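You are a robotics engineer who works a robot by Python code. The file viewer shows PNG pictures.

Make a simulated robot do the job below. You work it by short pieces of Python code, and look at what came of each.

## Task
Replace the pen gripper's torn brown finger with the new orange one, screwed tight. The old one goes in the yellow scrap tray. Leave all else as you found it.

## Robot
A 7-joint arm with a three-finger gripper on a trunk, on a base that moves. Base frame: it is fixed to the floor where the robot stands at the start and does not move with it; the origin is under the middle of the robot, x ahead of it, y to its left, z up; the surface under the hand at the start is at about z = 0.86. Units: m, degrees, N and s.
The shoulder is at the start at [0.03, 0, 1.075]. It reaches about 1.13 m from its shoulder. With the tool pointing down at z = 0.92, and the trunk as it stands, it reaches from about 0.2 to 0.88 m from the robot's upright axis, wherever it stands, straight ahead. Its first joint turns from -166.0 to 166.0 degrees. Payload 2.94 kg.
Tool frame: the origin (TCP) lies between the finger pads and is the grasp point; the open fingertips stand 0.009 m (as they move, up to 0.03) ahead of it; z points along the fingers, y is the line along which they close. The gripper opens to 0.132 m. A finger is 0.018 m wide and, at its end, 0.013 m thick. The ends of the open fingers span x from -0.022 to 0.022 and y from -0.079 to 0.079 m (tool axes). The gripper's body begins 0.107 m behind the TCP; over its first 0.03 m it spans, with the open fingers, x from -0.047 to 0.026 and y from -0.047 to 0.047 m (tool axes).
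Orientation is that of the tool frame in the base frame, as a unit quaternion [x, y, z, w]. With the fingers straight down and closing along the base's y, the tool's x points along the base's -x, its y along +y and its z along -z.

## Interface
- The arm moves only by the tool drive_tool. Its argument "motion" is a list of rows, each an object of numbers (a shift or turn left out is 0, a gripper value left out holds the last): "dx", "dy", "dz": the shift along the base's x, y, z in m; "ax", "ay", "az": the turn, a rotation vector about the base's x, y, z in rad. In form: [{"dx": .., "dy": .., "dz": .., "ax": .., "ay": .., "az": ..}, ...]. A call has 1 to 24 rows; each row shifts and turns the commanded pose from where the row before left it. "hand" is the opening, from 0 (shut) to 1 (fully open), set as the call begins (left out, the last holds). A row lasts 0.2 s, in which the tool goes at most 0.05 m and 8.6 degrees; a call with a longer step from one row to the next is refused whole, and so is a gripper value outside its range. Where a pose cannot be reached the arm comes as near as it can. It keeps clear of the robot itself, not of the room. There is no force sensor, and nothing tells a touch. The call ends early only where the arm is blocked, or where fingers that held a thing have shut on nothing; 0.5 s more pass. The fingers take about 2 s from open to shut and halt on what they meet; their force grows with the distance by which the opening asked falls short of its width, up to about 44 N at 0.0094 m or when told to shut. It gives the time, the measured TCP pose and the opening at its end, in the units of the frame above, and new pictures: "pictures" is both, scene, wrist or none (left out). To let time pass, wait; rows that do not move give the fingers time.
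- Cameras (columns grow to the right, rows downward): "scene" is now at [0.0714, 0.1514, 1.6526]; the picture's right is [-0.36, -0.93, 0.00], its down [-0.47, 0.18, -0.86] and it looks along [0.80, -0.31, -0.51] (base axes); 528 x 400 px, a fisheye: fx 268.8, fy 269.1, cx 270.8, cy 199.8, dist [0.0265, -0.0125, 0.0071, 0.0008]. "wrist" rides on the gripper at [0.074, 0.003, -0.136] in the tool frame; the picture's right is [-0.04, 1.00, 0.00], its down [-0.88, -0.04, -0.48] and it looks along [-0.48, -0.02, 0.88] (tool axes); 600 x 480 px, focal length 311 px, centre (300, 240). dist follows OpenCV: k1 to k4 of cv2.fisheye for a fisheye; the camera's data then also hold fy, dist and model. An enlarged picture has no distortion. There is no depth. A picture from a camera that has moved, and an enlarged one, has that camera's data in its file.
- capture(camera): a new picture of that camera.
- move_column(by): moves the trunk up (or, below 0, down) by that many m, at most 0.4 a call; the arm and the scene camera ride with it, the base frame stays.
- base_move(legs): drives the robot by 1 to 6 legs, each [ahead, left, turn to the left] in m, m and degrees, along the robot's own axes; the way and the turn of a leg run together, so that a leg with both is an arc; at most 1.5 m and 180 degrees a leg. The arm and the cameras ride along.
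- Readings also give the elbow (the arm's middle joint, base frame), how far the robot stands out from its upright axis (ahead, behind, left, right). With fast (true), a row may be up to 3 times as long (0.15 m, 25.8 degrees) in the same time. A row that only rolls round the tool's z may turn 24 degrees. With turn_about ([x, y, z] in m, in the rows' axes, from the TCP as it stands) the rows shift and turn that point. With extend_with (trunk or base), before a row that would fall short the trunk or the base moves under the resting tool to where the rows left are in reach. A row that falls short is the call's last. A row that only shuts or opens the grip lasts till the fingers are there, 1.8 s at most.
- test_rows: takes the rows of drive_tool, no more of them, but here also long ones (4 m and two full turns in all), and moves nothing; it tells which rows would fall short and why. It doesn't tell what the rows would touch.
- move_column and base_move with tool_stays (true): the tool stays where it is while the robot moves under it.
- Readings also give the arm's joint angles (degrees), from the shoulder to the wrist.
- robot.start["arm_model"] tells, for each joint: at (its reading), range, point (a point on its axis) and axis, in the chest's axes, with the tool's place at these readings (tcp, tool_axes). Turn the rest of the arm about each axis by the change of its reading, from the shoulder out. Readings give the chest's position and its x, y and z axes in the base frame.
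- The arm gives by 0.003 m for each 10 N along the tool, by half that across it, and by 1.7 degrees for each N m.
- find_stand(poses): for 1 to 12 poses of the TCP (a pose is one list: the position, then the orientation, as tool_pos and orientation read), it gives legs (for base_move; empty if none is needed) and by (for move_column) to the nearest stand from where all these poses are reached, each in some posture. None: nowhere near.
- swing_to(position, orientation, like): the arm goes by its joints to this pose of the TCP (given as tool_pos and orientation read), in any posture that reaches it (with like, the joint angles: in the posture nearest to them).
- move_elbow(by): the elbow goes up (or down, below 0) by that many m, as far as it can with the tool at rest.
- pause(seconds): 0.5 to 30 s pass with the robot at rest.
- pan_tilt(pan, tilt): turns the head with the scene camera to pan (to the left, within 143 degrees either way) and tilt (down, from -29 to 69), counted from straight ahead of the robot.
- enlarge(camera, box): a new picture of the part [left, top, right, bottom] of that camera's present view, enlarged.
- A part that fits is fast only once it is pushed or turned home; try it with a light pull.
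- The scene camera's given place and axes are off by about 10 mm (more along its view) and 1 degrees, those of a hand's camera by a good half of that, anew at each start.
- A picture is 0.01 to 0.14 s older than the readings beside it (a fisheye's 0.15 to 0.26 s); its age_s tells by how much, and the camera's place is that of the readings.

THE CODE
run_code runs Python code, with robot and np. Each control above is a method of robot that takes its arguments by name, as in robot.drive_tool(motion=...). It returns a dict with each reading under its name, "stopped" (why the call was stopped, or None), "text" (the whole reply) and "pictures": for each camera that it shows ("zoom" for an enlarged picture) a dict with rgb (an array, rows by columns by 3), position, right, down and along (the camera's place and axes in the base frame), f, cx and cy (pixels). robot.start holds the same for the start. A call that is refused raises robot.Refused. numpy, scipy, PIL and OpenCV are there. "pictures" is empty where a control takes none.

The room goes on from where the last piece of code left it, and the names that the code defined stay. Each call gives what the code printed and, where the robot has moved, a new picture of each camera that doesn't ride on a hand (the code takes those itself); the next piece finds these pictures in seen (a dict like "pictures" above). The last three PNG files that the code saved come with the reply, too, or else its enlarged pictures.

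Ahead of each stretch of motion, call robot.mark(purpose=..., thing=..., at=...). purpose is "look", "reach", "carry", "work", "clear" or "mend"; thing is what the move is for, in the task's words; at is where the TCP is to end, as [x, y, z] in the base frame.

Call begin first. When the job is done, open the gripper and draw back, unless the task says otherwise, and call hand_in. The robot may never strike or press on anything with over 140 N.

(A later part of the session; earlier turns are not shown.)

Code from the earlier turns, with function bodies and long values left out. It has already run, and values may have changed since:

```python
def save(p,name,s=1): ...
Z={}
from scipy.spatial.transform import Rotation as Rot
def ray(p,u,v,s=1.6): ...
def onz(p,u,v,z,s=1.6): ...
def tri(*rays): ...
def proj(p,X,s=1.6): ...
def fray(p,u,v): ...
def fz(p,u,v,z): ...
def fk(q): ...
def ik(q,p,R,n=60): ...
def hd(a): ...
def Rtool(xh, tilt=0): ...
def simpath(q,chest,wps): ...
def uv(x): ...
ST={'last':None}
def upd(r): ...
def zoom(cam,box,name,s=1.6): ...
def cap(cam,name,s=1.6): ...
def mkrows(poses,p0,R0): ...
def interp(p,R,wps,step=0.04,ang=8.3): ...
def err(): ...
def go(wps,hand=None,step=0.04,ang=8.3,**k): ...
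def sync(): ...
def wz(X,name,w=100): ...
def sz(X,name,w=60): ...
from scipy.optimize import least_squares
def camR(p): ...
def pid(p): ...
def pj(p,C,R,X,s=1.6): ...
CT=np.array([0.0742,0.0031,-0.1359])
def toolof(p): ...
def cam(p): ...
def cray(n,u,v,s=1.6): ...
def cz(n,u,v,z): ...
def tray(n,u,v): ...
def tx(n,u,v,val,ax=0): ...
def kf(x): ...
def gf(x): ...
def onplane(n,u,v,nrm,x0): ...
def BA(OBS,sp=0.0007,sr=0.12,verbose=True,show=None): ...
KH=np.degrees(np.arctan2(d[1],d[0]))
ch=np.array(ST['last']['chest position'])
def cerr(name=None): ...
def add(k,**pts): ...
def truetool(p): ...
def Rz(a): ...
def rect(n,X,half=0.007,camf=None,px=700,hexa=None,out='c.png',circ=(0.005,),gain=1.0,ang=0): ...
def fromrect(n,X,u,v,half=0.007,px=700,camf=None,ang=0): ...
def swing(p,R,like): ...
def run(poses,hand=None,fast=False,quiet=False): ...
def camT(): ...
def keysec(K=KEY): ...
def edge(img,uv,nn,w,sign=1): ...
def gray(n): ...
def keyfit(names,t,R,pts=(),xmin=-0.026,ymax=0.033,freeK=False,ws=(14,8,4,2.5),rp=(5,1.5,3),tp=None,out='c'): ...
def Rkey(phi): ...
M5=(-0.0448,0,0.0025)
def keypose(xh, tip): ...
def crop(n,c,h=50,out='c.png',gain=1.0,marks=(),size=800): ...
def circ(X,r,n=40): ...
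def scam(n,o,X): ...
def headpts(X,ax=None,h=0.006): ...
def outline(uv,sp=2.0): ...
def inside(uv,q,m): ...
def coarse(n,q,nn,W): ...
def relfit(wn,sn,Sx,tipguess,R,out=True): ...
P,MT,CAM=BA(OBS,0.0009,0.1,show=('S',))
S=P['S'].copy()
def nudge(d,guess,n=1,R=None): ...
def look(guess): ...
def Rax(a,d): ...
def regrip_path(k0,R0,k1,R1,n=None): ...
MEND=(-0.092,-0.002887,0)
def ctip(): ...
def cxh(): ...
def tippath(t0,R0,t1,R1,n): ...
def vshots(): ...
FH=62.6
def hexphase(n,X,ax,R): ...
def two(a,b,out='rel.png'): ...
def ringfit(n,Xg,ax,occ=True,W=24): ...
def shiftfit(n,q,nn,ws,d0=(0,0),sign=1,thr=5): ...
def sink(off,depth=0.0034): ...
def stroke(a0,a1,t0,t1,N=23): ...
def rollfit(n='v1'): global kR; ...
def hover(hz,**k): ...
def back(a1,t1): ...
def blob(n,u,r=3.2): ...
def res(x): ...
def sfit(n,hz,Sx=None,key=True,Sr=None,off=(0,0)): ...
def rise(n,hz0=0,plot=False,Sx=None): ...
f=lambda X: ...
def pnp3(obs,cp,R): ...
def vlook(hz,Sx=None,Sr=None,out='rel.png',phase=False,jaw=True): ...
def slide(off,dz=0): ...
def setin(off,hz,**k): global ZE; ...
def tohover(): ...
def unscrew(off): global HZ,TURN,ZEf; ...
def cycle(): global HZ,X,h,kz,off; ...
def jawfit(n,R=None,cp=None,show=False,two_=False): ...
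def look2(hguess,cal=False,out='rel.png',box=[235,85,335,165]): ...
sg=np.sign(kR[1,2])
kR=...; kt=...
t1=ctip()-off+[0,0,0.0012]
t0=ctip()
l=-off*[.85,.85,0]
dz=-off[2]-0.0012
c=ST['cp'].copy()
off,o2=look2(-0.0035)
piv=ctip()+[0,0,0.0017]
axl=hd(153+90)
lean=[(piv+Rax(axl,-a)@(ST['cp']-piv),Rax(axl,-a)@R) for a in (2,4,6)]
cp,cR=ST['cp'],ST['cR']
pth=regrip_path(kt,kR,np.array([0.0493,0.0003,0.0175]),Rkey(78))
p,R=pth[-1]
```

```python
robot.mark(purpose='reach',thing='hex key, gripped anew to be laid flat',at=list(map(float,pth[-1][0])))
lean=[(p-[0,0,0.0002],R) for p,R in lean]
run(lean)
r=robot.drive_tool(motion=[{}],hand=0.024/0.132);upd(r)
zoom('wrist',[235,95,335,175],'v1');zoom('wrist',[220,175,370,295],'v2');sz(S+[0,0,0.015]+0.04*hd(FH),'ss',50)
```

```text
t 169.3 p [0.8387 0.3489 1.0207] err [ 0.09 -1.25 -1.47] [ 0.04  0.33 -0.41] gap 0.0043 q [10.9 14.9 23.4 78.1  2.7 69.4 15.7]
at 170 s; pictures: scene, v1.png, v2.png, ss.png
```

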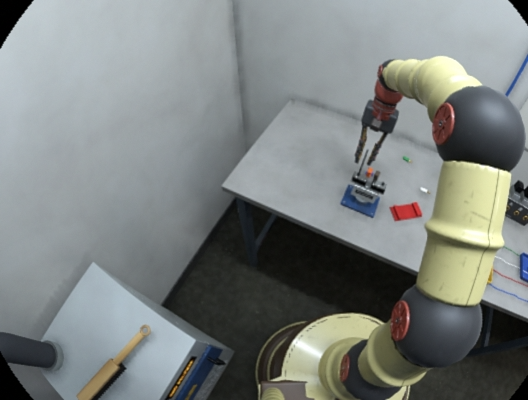

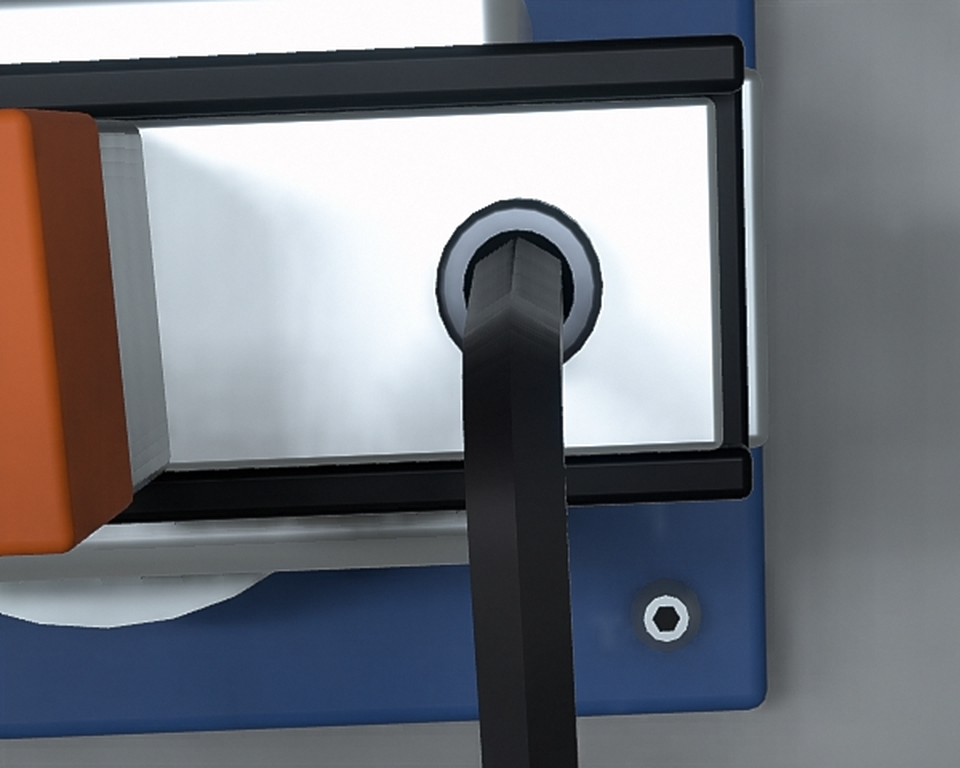

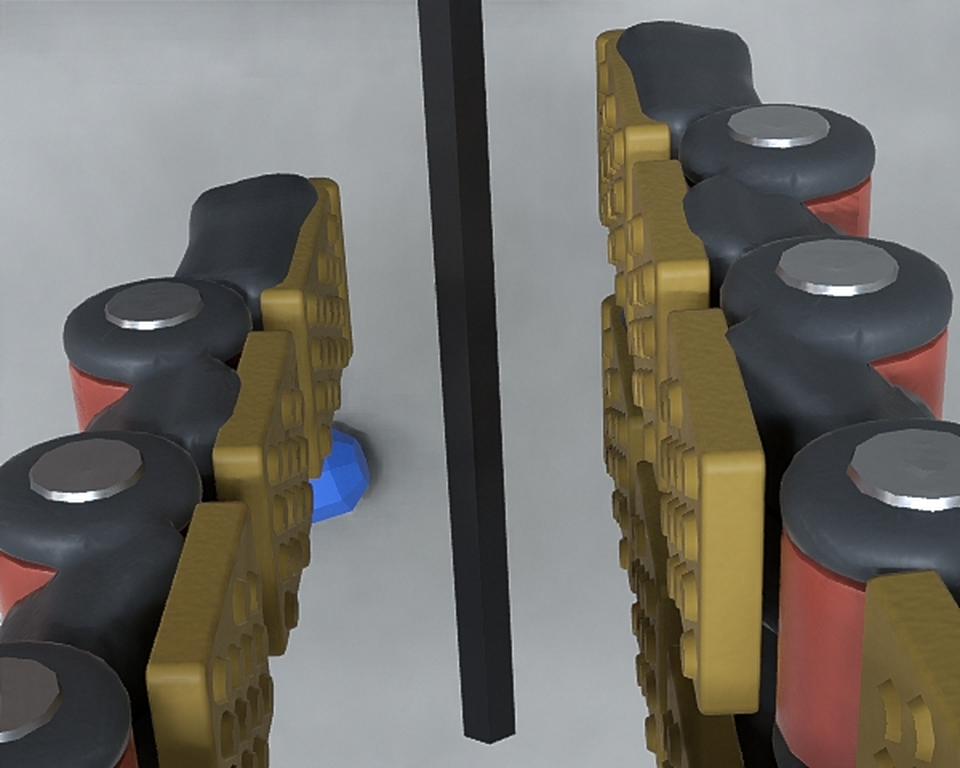

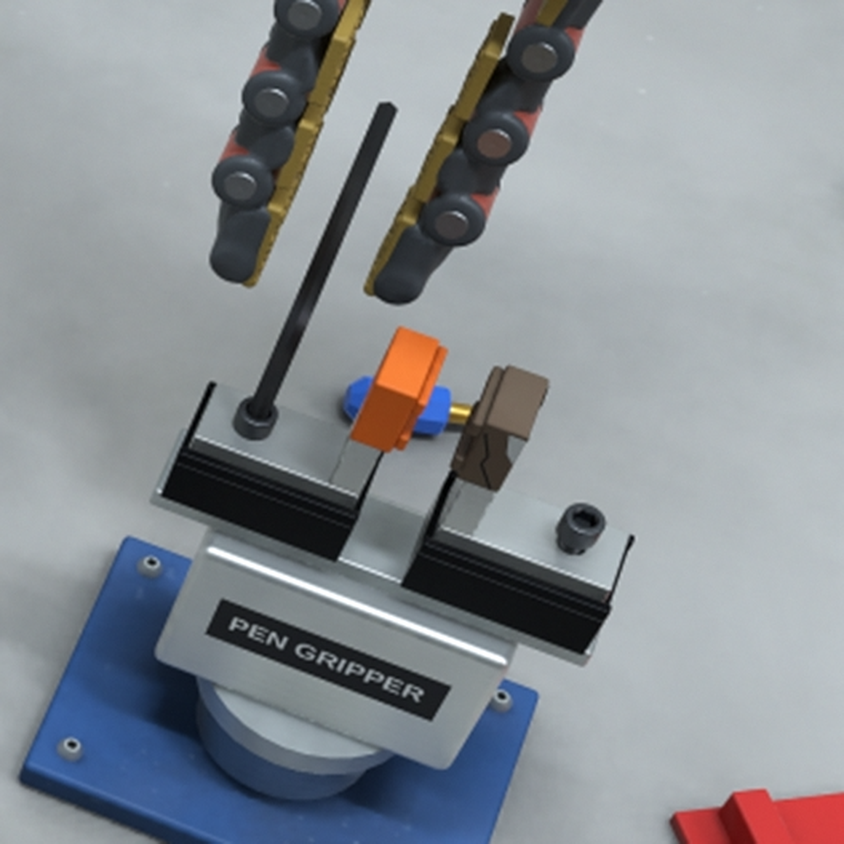

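```python
INS2V=(ST['cp'].copy(),ST['cR'].copy()); ktv,kRv=kt.copy(),kR.copy()
KTP=np.array([0.0493,0.0003,0.0175])
run(regrip_path(kt,kR,KTP,Rkey(78)),hand=0.02/0.132)
zoom('wrist',[200,55,350,175],'k29');zoom('wrist',[220,175,370,295],'k30')
ka,kRa,_=keyfit(['k29','k30'],KTP,Rkey(78),[],ymax=0.026,xmin=-0.09,rp=(1,.7,3),tp=(.003,.003,.0015),ws=(22,12,5,2.5))
```

```text
t 172.8 p [0.8284 0.3349 1.0082] err [-1.03 -0.74 -3.36] [ 0.02  0.33 -0.01] gap 0.02 q [ 37.3  19.9  37.8  83.9  73.7  87.5 -46.2]
key corner [49.2064  3.0002 17.5249] tip [ 50.0221 -29.2572  24.4386] x [ 0.9997  0.0251 -0.0007] y [ 0.0247 -0.9775  0.2095] angle from z 77.9 med px 0.05 sd [0.22 0.03 1.14] [0.85 0.61 0.02]
at 173 s; pictures: scene, k30.png, c0.png, c1.png
```

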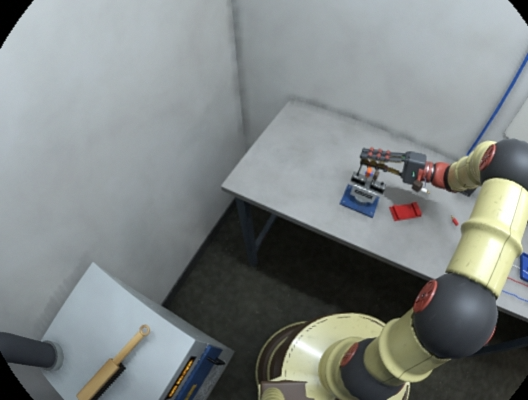

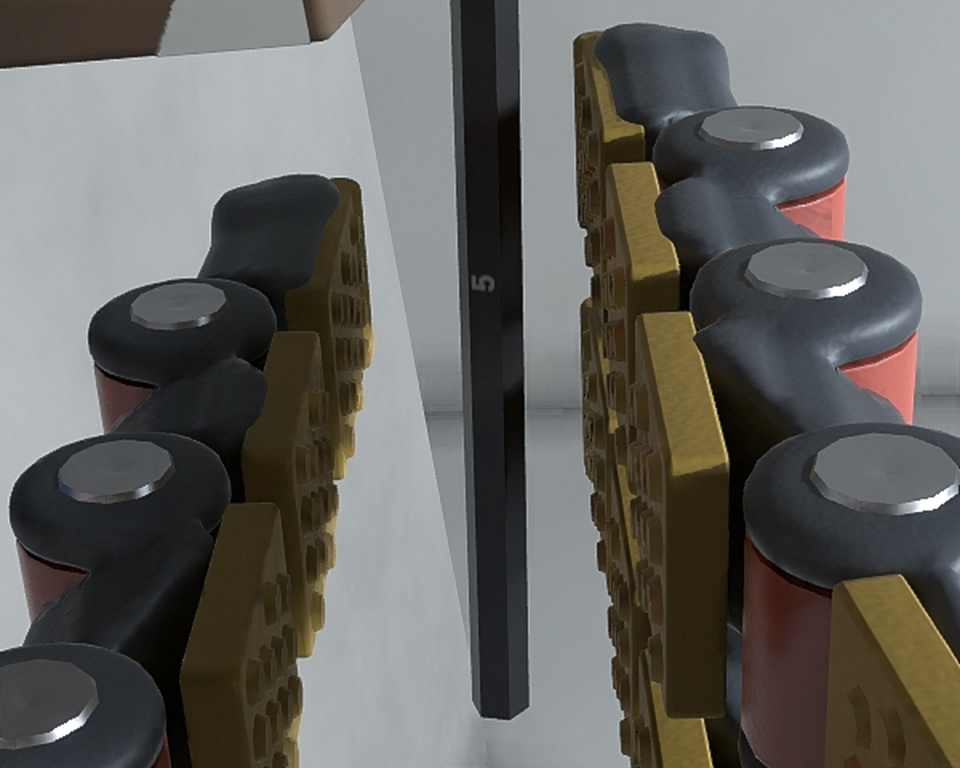

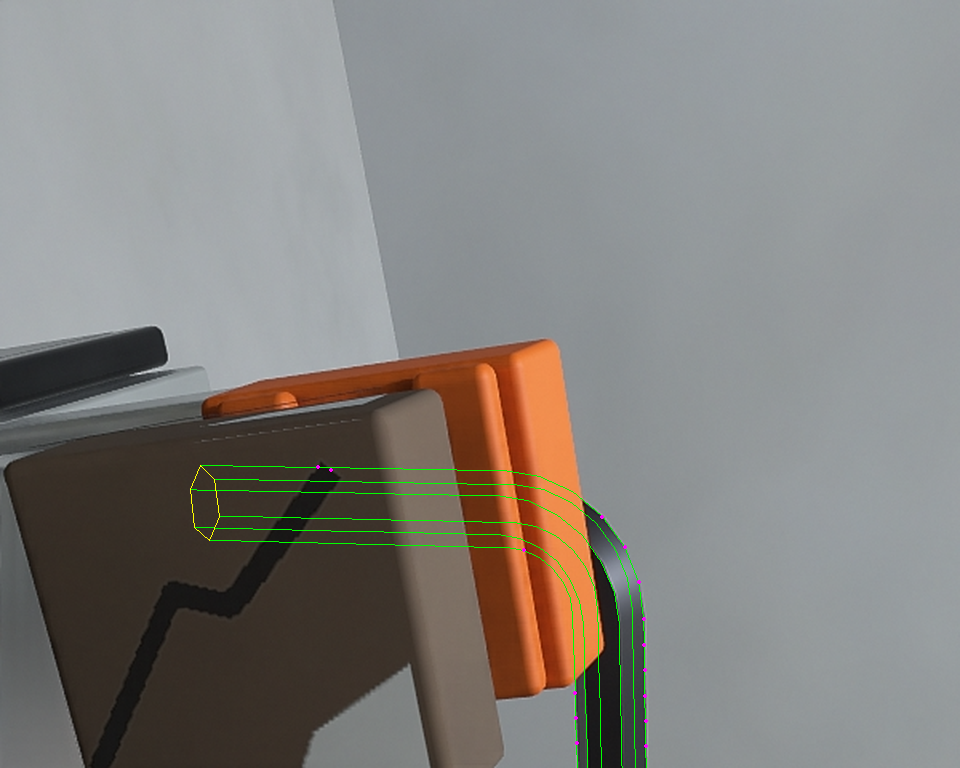

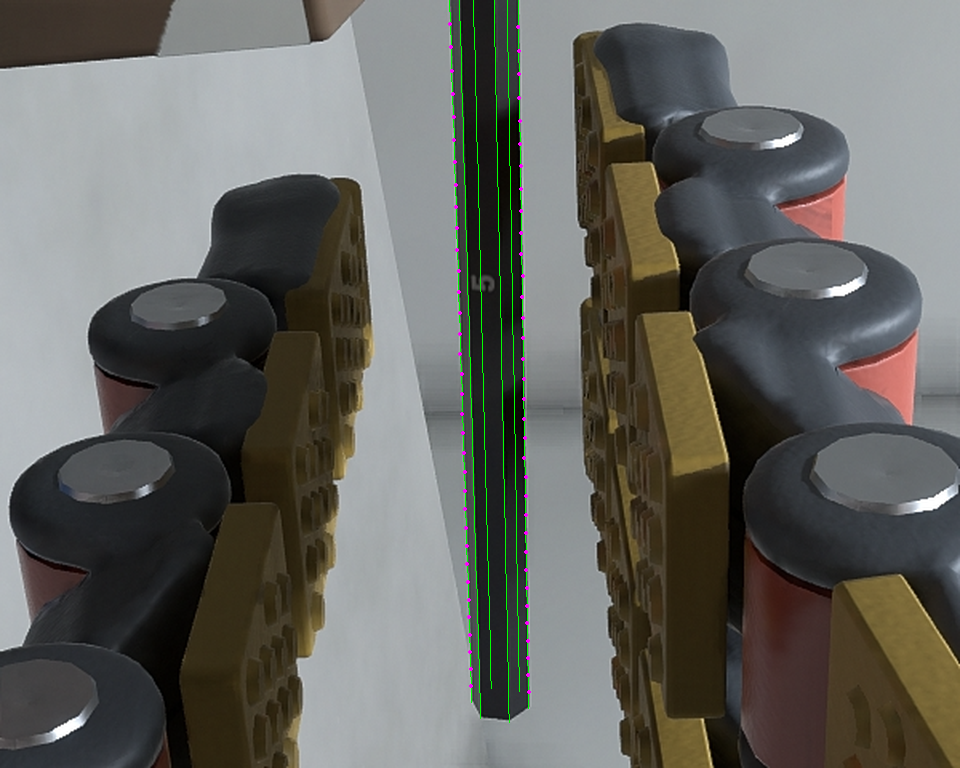

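```python
ka,kRa,_=keyfit(['k29','k30'],ka,kRa,[('k30',(483,283),M5),('k30',(496,719),(-0.092,0,0.0025))],ymax=0.004,xmin=-0.09,rp=(1,.7,3),tp=(.003,.003,.0015),out=None)
go([(ST['cp']+ST['cR']@np.array([0,0.0026,0.0003]),ST['cR'])],hand=0.012/0.132,step=0.0015)
r=robot.drive_tool(motion=[{},{}],hand=0.0);upd(r);print(r['time'],ST['gap'],err(),r['stopped'])
zoom('wrist',[220,175,370,295],'k30');sz(S+[0,0,0.015]+0.04*hd(FH),'ss',50)
```

```text
key corner [49.122   2.9914 17.9796] tip [ 49.9274 -29.2712  24.8699] x [0.9997 0.0251 0.0006] y [ 0.0244 -0.9777  0.2088] angle from z 77.94 med px 0.01 sd [0.18 0.02 0.68] [0.89 0.33 0.02] 
t 174.0 p [0.8302 0.3372 1.0108] err [ 0.16  0.94 -3.23] [ 0.02  0.33 -0.01] gap 0.0117 q [ 37.2  19.7  37.7  84.   73.8  87.6 -46. ]
175.4 0.0056 (array([ 0.06,  1.74, -3.23]), array([ 0.21,  0.45, -0.03])) None
at 175 s; pictures: scene, k30.png, ss.png
```

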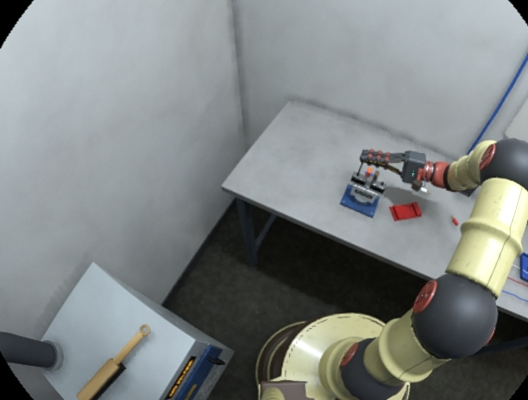

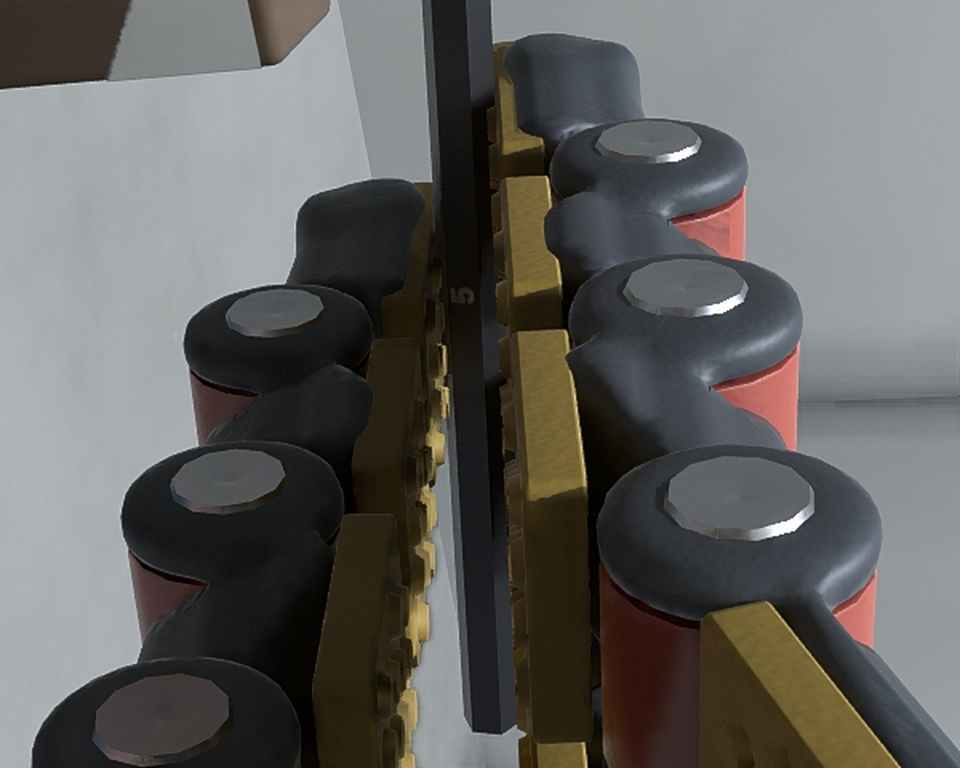

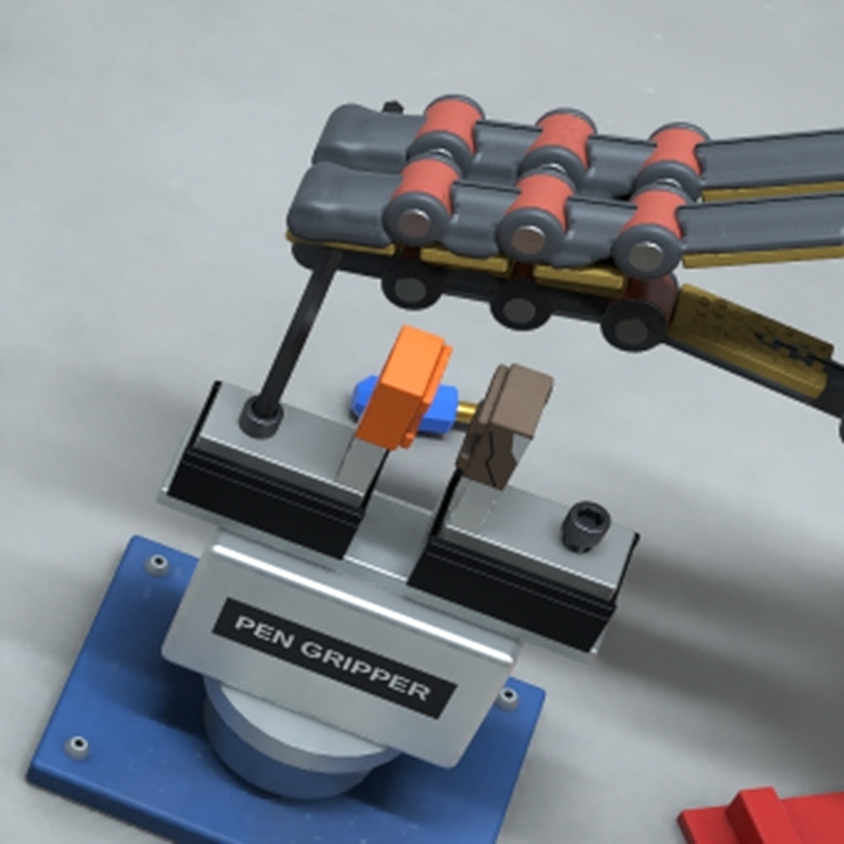

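```python
kt=np.array([0.0490,0.0002,0.0165]);kR=Rkey(78)
t0=ctip();path=tippath(t0,ST['cR'],t0+[0,0,0.0008],keypose(153,t0)[1],3)
R0=path[-1][1];path+=[keypose(153,t0+[0,0,z]) for z in (0.003,0.007,0.02,0.036)]
RK2=Rtool(KH,12);KPL=P['K5']-[0,0,0.0025]+hd(KH+90)*0.003+hd(KH)*0.0448
GPL=KPL-RK2@kt;pre=GPL+[0,0,0.022];p0=path[-1][0]
rv=Rot.from_matrix(RK2@R0.T).as_rotvec();N=24;p2=[]
for i in range(1,N+1):
    s=i/N; s=0.75*s+0.25*(0.5-0.5*np.cos(np.pi*s)); p=p0+(pre-p0)*np.array([s,1-(1-s)**1.6,s**2.2])+np.array([0,0,0.035])*np.sin(np.pi*s**0.6)
    p2.append((p,Rot.from_rotvec(rv*s).as_matrix()@R0))
for p,R in p2[::2]: print(gf(p+R@(kt+kR[:,1]*0.033)),gf(p+R@(kt-kR[:,0]*0.092)))
robot.mark(purpose='carry',thing='hex key back to its rest',at=list(map(float,GPL)))
run(path);zoom('wrist',[200,55,350,175],'k29');zoom('wrist',[220,175,370,295],'k30')
print(robot.test_rows(motion=mkrows(p2,ST['cp'],ST['cR']))['text'])
```

```text
[67.  -1.1 46.7] [ 73.4 -91.   84.4]
[40.1 -5.6 51.5] [ 59.2 -89.1  98.6]
[ 11.3 -11.9  50.3] [ 44.  -85.4 105.8]
[-18.2 -20.1  44.8] [ 28.1 -79.8 106.8]
[-47.2 -29.9  35.7] [ 11.7 -72.2 101.2]
[-74.1 -40.6  23.8] [ -4.9 -62.9  89.1]
[-97.6 -51.2   9.6] [-21.5 -52.2  70.9]
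[-116.9  -60.8   -6.2] [-37.6 -41.   47.4]
[-131.6  -68.5  -23. ] [-52.9 -29.7  20. ]
[-141.6  -73.7  -40.4] [-66.8 -18.9  -9.6]
[-147.5  -76.2  -57.8] [-78.9  -8.9 -39.8]
[-149.7  -76.   -74.9] [-88.7   0.1 -69.2]
t 177.4 p [0.8271 0.3377 1.0521] err [ 0.19 -0.16 -3.25] [ 0.44  0.52 -0.04] gap 0.0056 q [ 37.3  15.1  37.2  85.9  74.6  87.9 -48.4]
every row is in reach
at 177 s; pictures: scene, k29.png, k30.png
```

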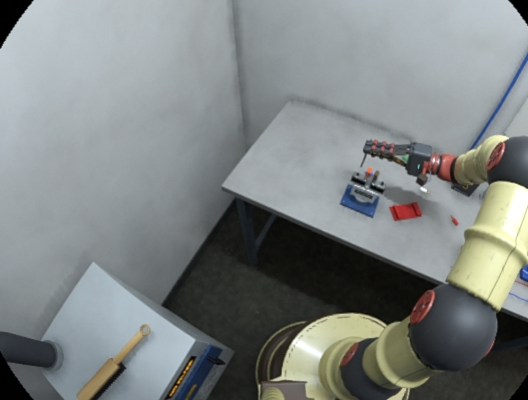

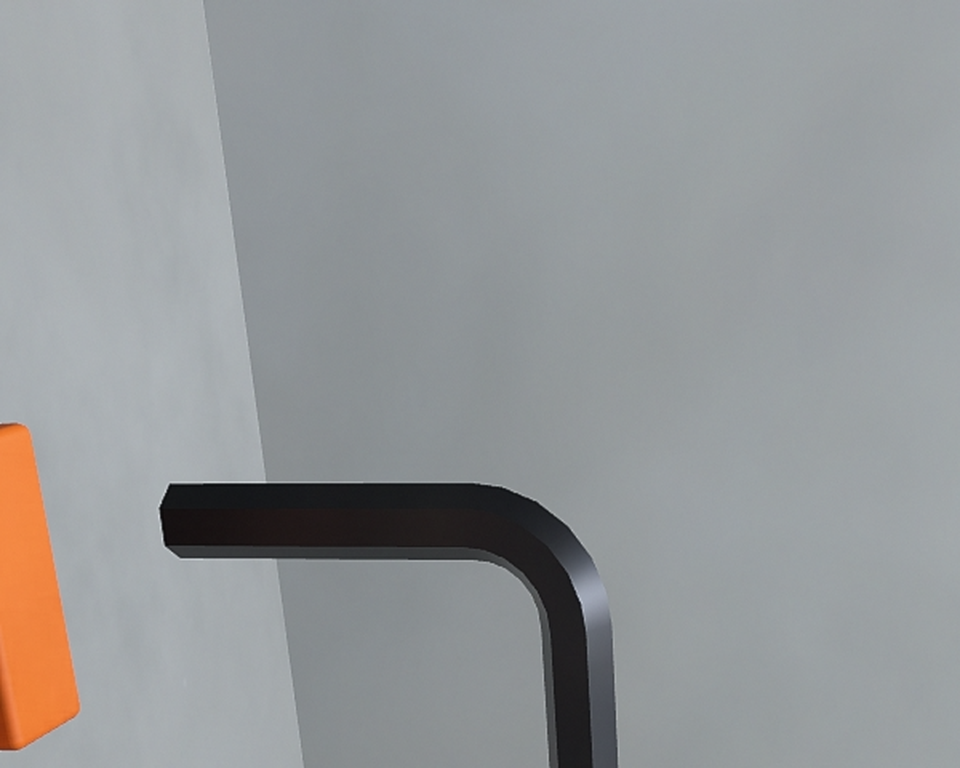

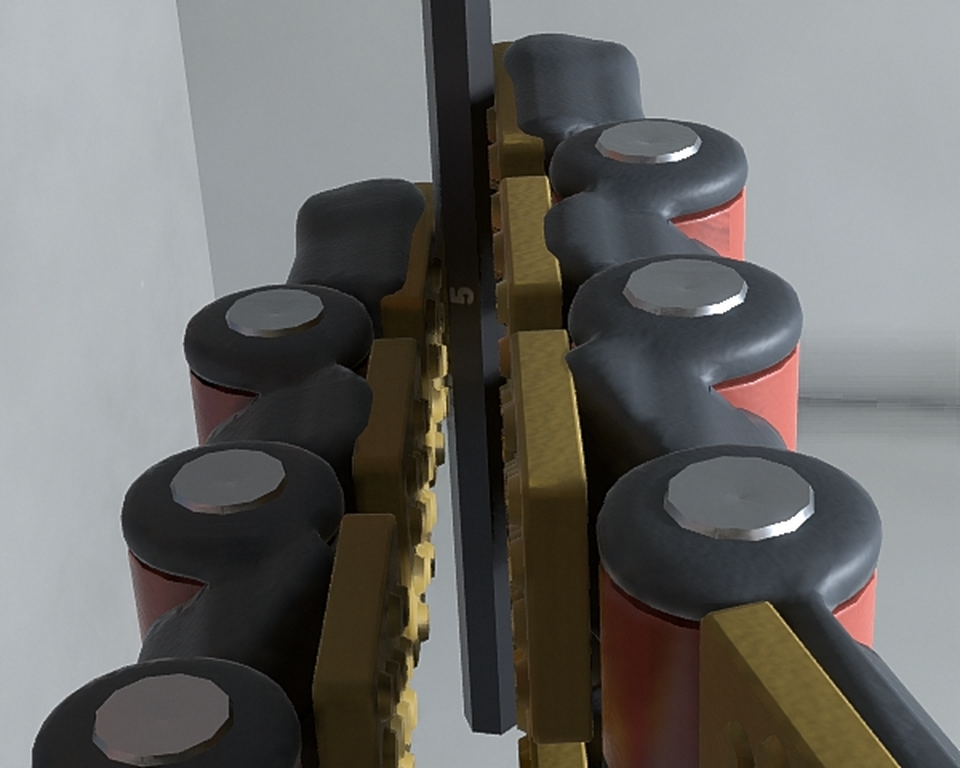

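```python
kt,kR,_=keyfit(['k29','k30'],kt,kR,[('k30',(462,296),M5),('k30',(487,733),(-0.092,0,0.0025))],rp=(3,1.5,3),out=None)
ST['cp']=ST['cp']-[0,0,0.0029]
Wk=np.column_stack([hd(KH),hd(KH+90),[0,0,1.]]);RK2=Wk@kR.T;GPL=KPL-RK2@kt;pre=GPL+[0,0,0.02]
rv=Rot.from_matrix(RK2@R0.T).as_rotvec();p2=[]
for i in range(1,N+1):
    s=i/N; s=0.75*s+0.25*(0.5-0.5*np.cos(np.pi*s)); p=p0+(pre-p0)*np.array([s,1-(1-s)**1.6,s**2.2])+np.array([0,0,0.035])*np.sin(np.pi*s**0.6)
    p2.append((p,Rot.from_rotvec(rv*s).as_matrix()@R0))
run(p2);cerr();zoom('wrist',[205,60,355,180],'k33');sz(P['K5'],'k34',50)
```

```text
key corner [48.741   0.2686 16.5626] tip [ 48.8336 -31.8334  24.2081] x [1.     0.0037 0.0036] y [ 0.0028 -0.9728  0.2317] angle from z 76.6 med px 0.02 sd [0.04 0.02 0.23] [0.24 0.14 0.06] 
t 182.6 p [0.7093 0.1796 0.9158] err [-0.46 -0.59  1.99] [-0.15 -0.18 -0.42] gap 0.0056 q [  34.9   -8.8   51.3   90.4   14.2   37.4 -142.3]
cam-derived err [-0.23 -0.34  0.69] [-0.2   0.06 -0.32]
at 183 s; pictures: scene, k33.png, k34.png
```

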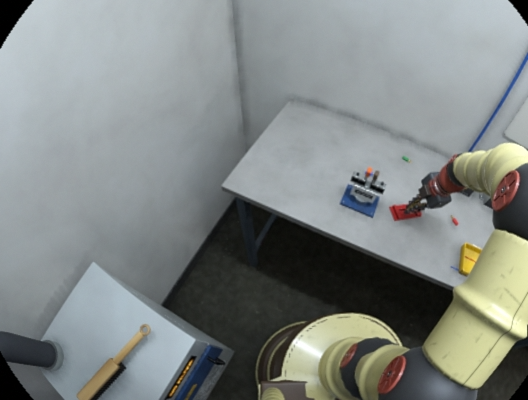

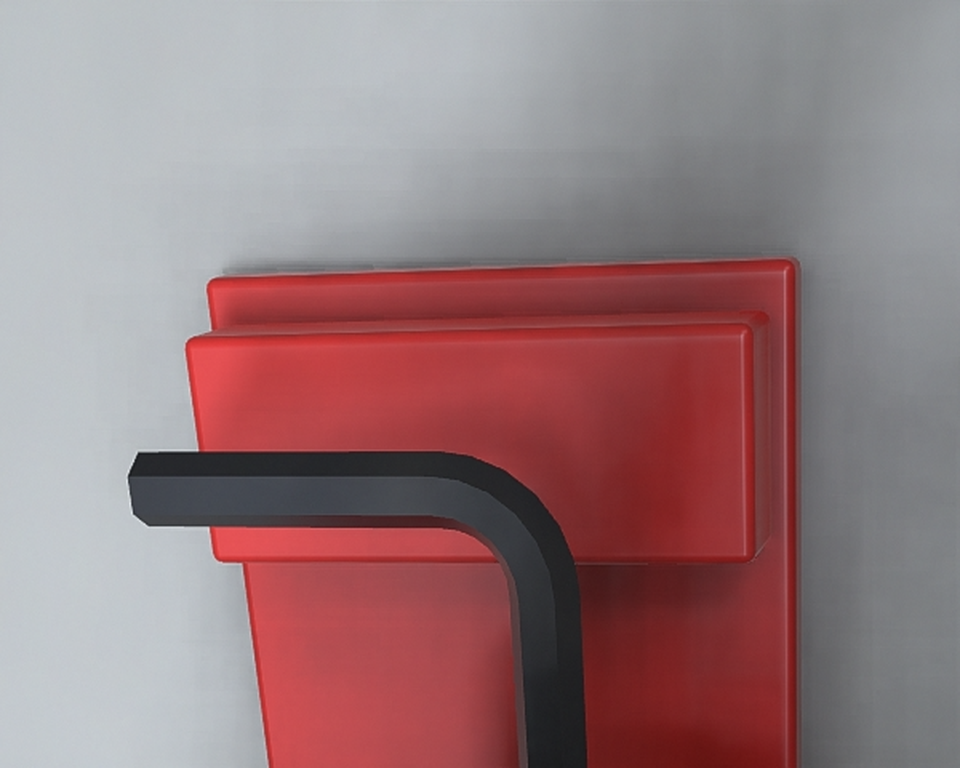

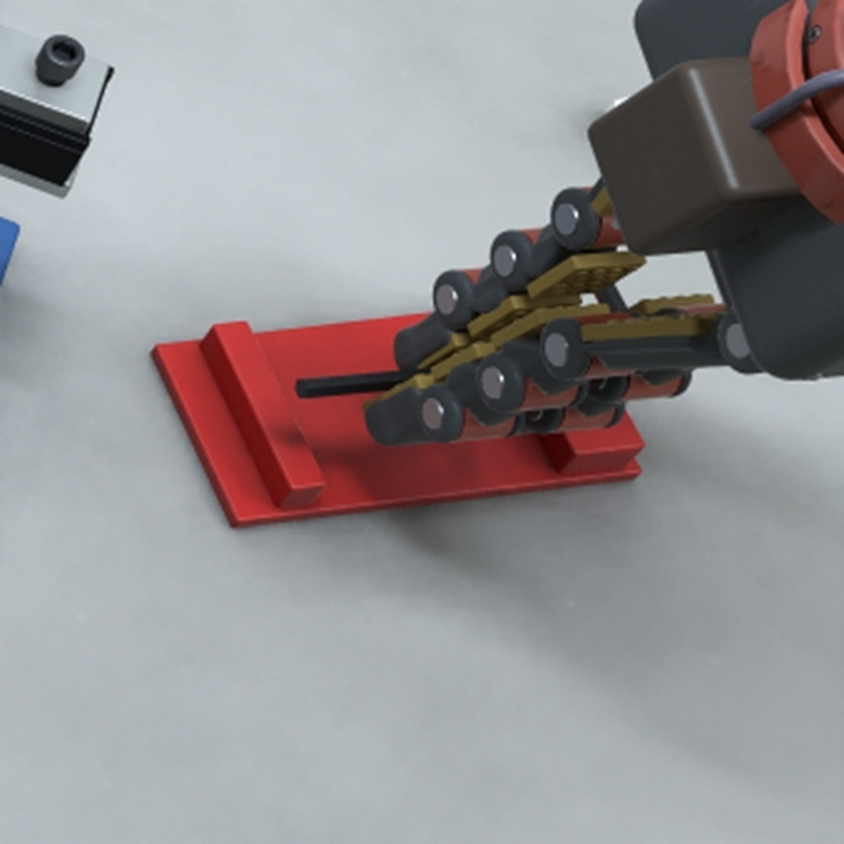

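```python
def restpose(n,ob,R):
    C,Rc=camT();M=np.array([[58,43,-17],[58,-12.3,-17],[54.3,40.5,-5],[54.3,-10.3,-5],[35,40.5,-5],[35,-10.3,-5]])/1e3
    so=least_squares(lambda x:(pj(Z[n],R@C,R@Rc,x[:3]+M@Rz(KH+x[3]*1e3).T)-ob).ravel(),[0,0,-0.04,0],x_scale=1e-3);return so.x*1e3,np.round(so.fun,1)
a=restpose('k19',np.array([(203,215),(806,217),(182,276),(765,282),(205,503),(758,519)]),Rtool(-81,11.8));print(a, 'key5 top',Rtool(-81,11.8)@np.array([5.2,-1.05,37.5])+[0,0,2.5])
b=restpose('k33',np.array([(208,283),(789,264),(186,342),(746,328),(216,559),(748,559)]),ST['cR']);print(b,ST['cR']@(kt+kR@M5)*1e3)
```

```text
(array([  1.7187,  -7.0993, -33.7684,  -0.0498]), array([-1. ,  1.4,  0.5,  1.8,  0.3, -2.2, -0.9, -2.7,  1.3,  0.4, -0.1,
        1.6])) key5 top [  9.4028  -3.7756 -33.9928]
(array([  1.9296,  -2.9998, -35.8661,   0.5835]), array([-0.3,  0.5,  0.4,  0.8,  0.4, -1.4, -1.1, -1.6,  0.6,  0.7,  0.1,
        1.1])) [  4.1869  -3.5012 -13.4625]
at 183 s; pictures: none, as the robot has not moved
```

```python
GPL=ST['cp']+[-0.0003,0.0003,-0.0207];R=ST['cR'];RPL=R.copy()
go([(GPL+[0,0,0.004],R,0.009),(GPL,R,0.004)])
robot.mark(purpose='clear',thing='hex key',at=list(map(float,GPL-R[:,2]*0.03)))
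r=robot.drive_tool(motion=[{}],hand=0.0115/0.132);upd(r);print(err())
go([(GPL-R[:,2]*0.006,R),(GPL-R[:,2]*0.03,R,0.013)])
zoom('wrist',[205,60,355,180],'k33');zoom('wrist',[220,175,370,295],'k35');sz(P['K5'],'k34',50)
```

```text
t 183.5 p [0.7105 0.1822 0.8936] err [1.04 1.71 0.49] [ 0.09  0.07 -0.56] gap 0.0056 q [  34.8   -7.5   52.5   90.2   15.    35.3 -143.1]
(array([1.94, 0.81, 1.49]), array([ 0.09,  0.07, -0.56]))
t 185.5 p [0.7037 0.1804 0.9236] err [1.15 0.68 1.31] [ 0.06  0.23 -0.39] gap 0.0107 q [  35.4   -9.9   50.8   91.3   14.1   38.4 -142.4]
at 185 s; pictures: scene, k33.png, k35.png, k34.png
```

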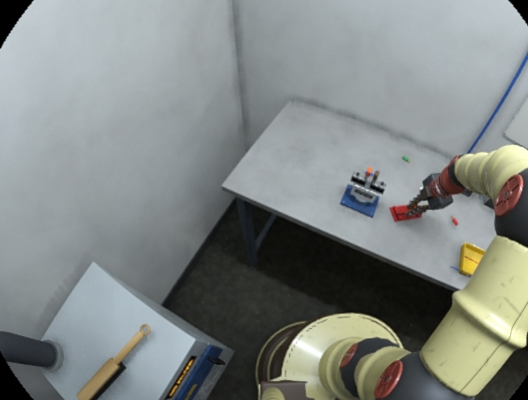

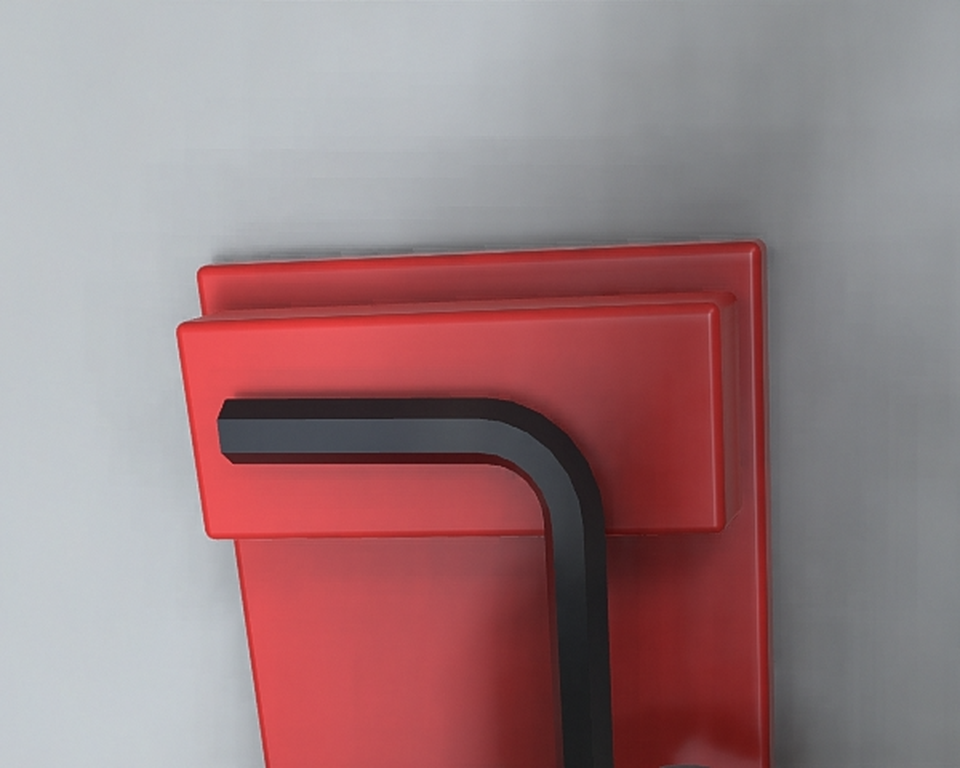

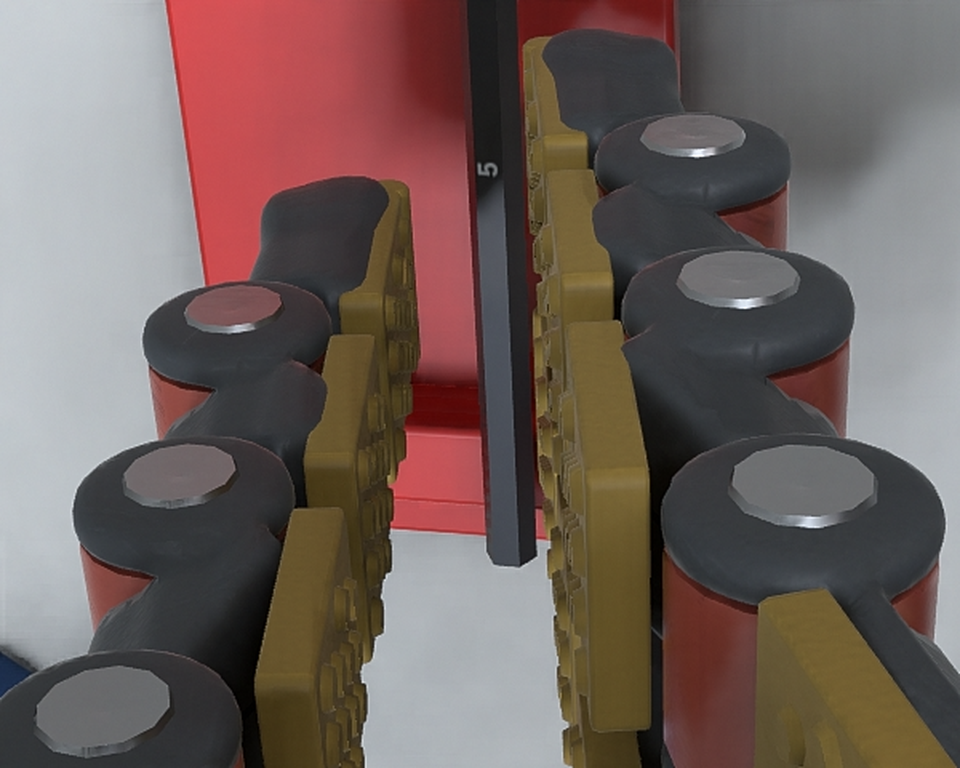

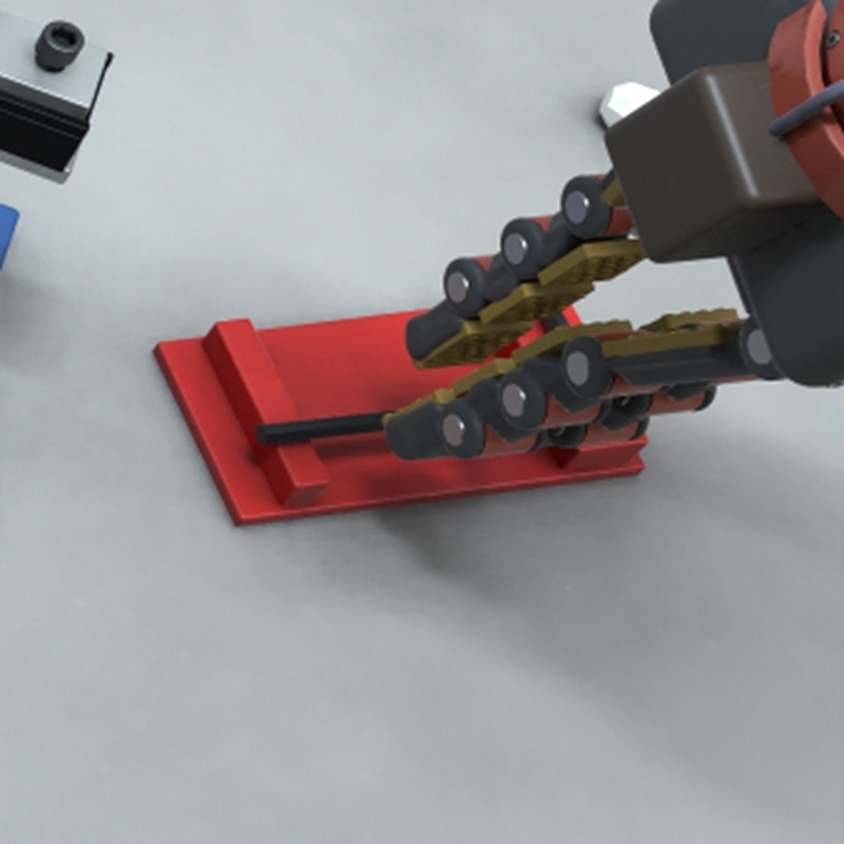

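```python
KPRE=(ST['cp'].copy(),ST['cR'].copy())
kr,kRr,_=keyfit(['k33','k35'],kt+[0,0.002,0.031],kR,[('k35',(488,170),M5),('k35',(507,566),(-0.092,0,0.0025))],rp=(.3,.3,3),out=None)
KEYW=(ST['cp']+ST['cR']@kr,ST['cR']@kRr)
def spline(pts,R0,R1,n):
    from scipy.interpolate import CubicSpline
    pts=np.array(pts);L=np.r_[0,np.cumsum(np.linalg.norm(np.diff(pts,axis=0),axis=1))];cs=CubicSpline(L/L[-1],pts,bc_type='natural')
    rv=Rot.from_matrix(R1@R0.T).as_rotvec() if np.ndim(R1)==2 else np.array([0,0,np.radians(R1)]);out=[]
    for i in range(1,n+1):
        u=i/n;s=0.5*u+0.5*(0.5-0.5*np.cos(np.pi*u));out.append((cs(s),Rot.from_rotvec(rv*u).as_matrix()@R0))
    return out
RF=Rtool(FH+180,0);GF=S+hd(FH)*0.0187+[0,0,0.0465];pre=GF+[0,0,0.028]
robot.mark(purpose='reach',thing='torn brown finger',at=list(map(float,GF)))
run(spline([ST['cp'],[0.708,0.195,1.0],[0.735,0.262,1.062],pre],ST['cR'],RF,9),hand=0.034/0.132)
cerr();zoom('wrist',[205,140,385,284],'b1');sz(S+[0,0,0.03],'ss',50)
```

```text
key corner [48.4167  2.3654 46.3846] tip [ 48.5727 -29.7319  54.0486] x [ 1.      0.0043 -0.0025] y [ 0.0047 -0.9726  0.2322] angle from z 76.57 med px 0.02 sd [0.03 0.03 0.25] [0.22 0.16 0.06] 
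t 188.4 p [0.7634 0.32   1.0588] err [ 0.3  -0.28  1.23] [-0.35 -0.08 -0.59] gap 0.034 q [ 14.2  -5.6  36.7  83.6  -0.1  65.  -76. ]
cam-derived err [2.08 0.83 0.4 ] [-0.18 -0.11 -0.47]
at 188 s; pictures: scene, b1.png, ss.png
```

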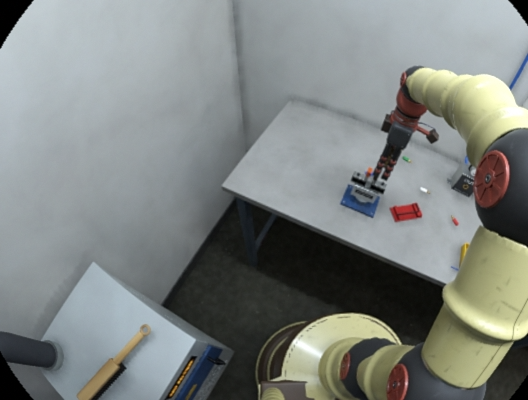

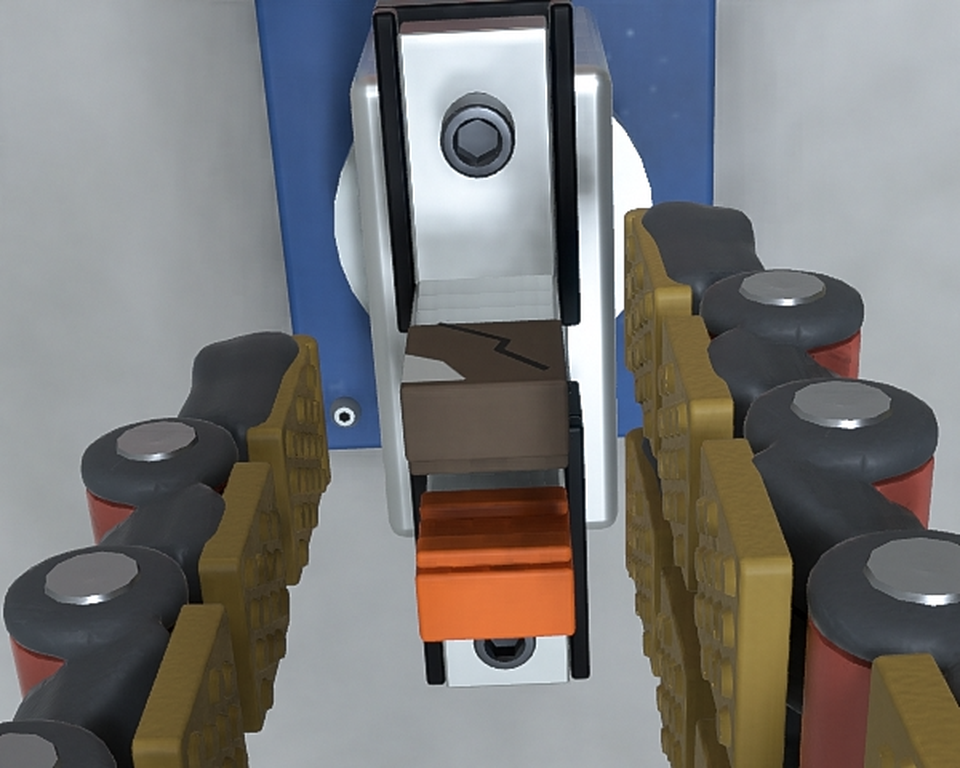

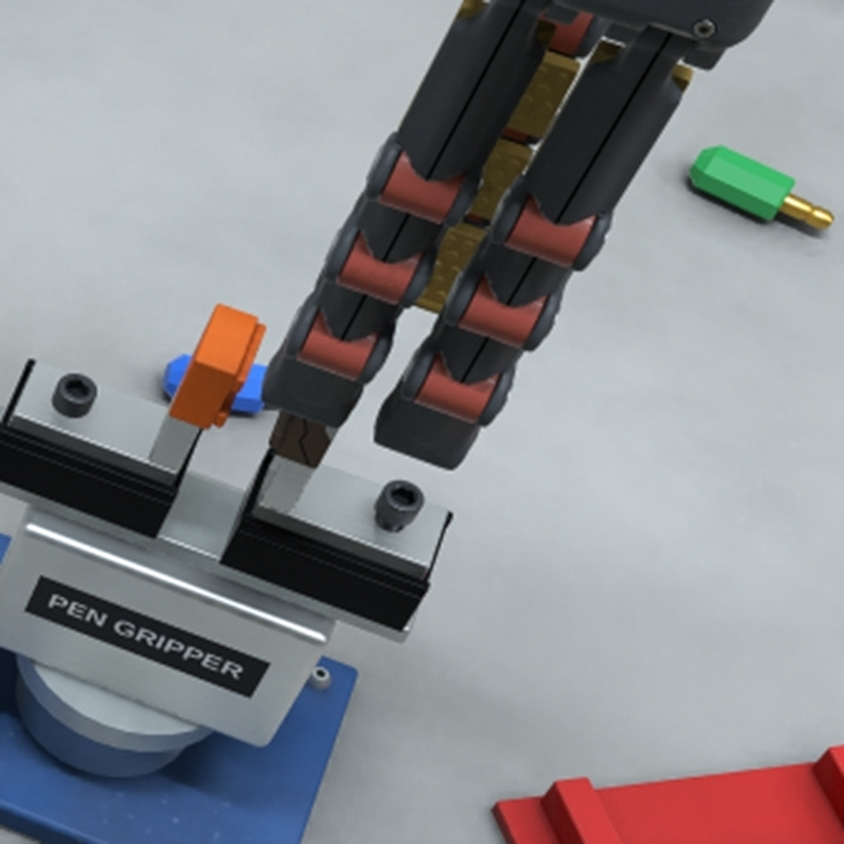

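```python
cs_=[tx('b1',*a,0.0388,2) for a in [(402,383),(567,379),(409,461),(568,457)]];print(np.array(cs_)*1e3,np.mean(cs_,0)*1e3)
print([tx('b1',*a,0.0815,2)*1e3 for a in [(401,32),(545,27),(447,686),(570,683)]])
cen=np.mean(cs_,0)
ST['cR']=Rz(-0.45)@ST['cR']
GF=ST['cp']+RF@np.array([cen[0]+0.0065,cen[1]-0.0001,0.0287])
go([(GF+[0,0,0.018],RF),(GF,RF,0.01)],hand=0.029/0.132)
cerr();zoom('wrist',[205,150,385,294],'b2');sz(S+[0,0,0.03],'ss',50)
```

```text
[[ -0.8083  -8.7023  38.8   ]
 [ -1.1528  10.8561  38.8   ]
 [-11.1114  -8.5872  38.8   ]
 [-11.4264  10.7333  38.8   ]] [-6.1247  1.075  38.8   ]
[array([30.9872, -8.6597, 81.5   ]), array([30.8251, 10.348 , 81.5   ]), array([-72.626 ,  -8.6414,  81.5   ]), array([-72.9489,  11.2681,  81.5   ])]
t 189.5 p [0.7613 0.321  1.0316] err [-0.76  0.6   2.73] [-0.26 -0.02 -0.08] gap 0.0286 q [ 14.2  -5.2  38.4  84.8  -0.2  61.8 -76.5]
cam-derived err [0.95 0.65 1.78] [-0.2  -0.12 -0.03]
at 189 s; pictures: scene, b2.png, ss.png
```

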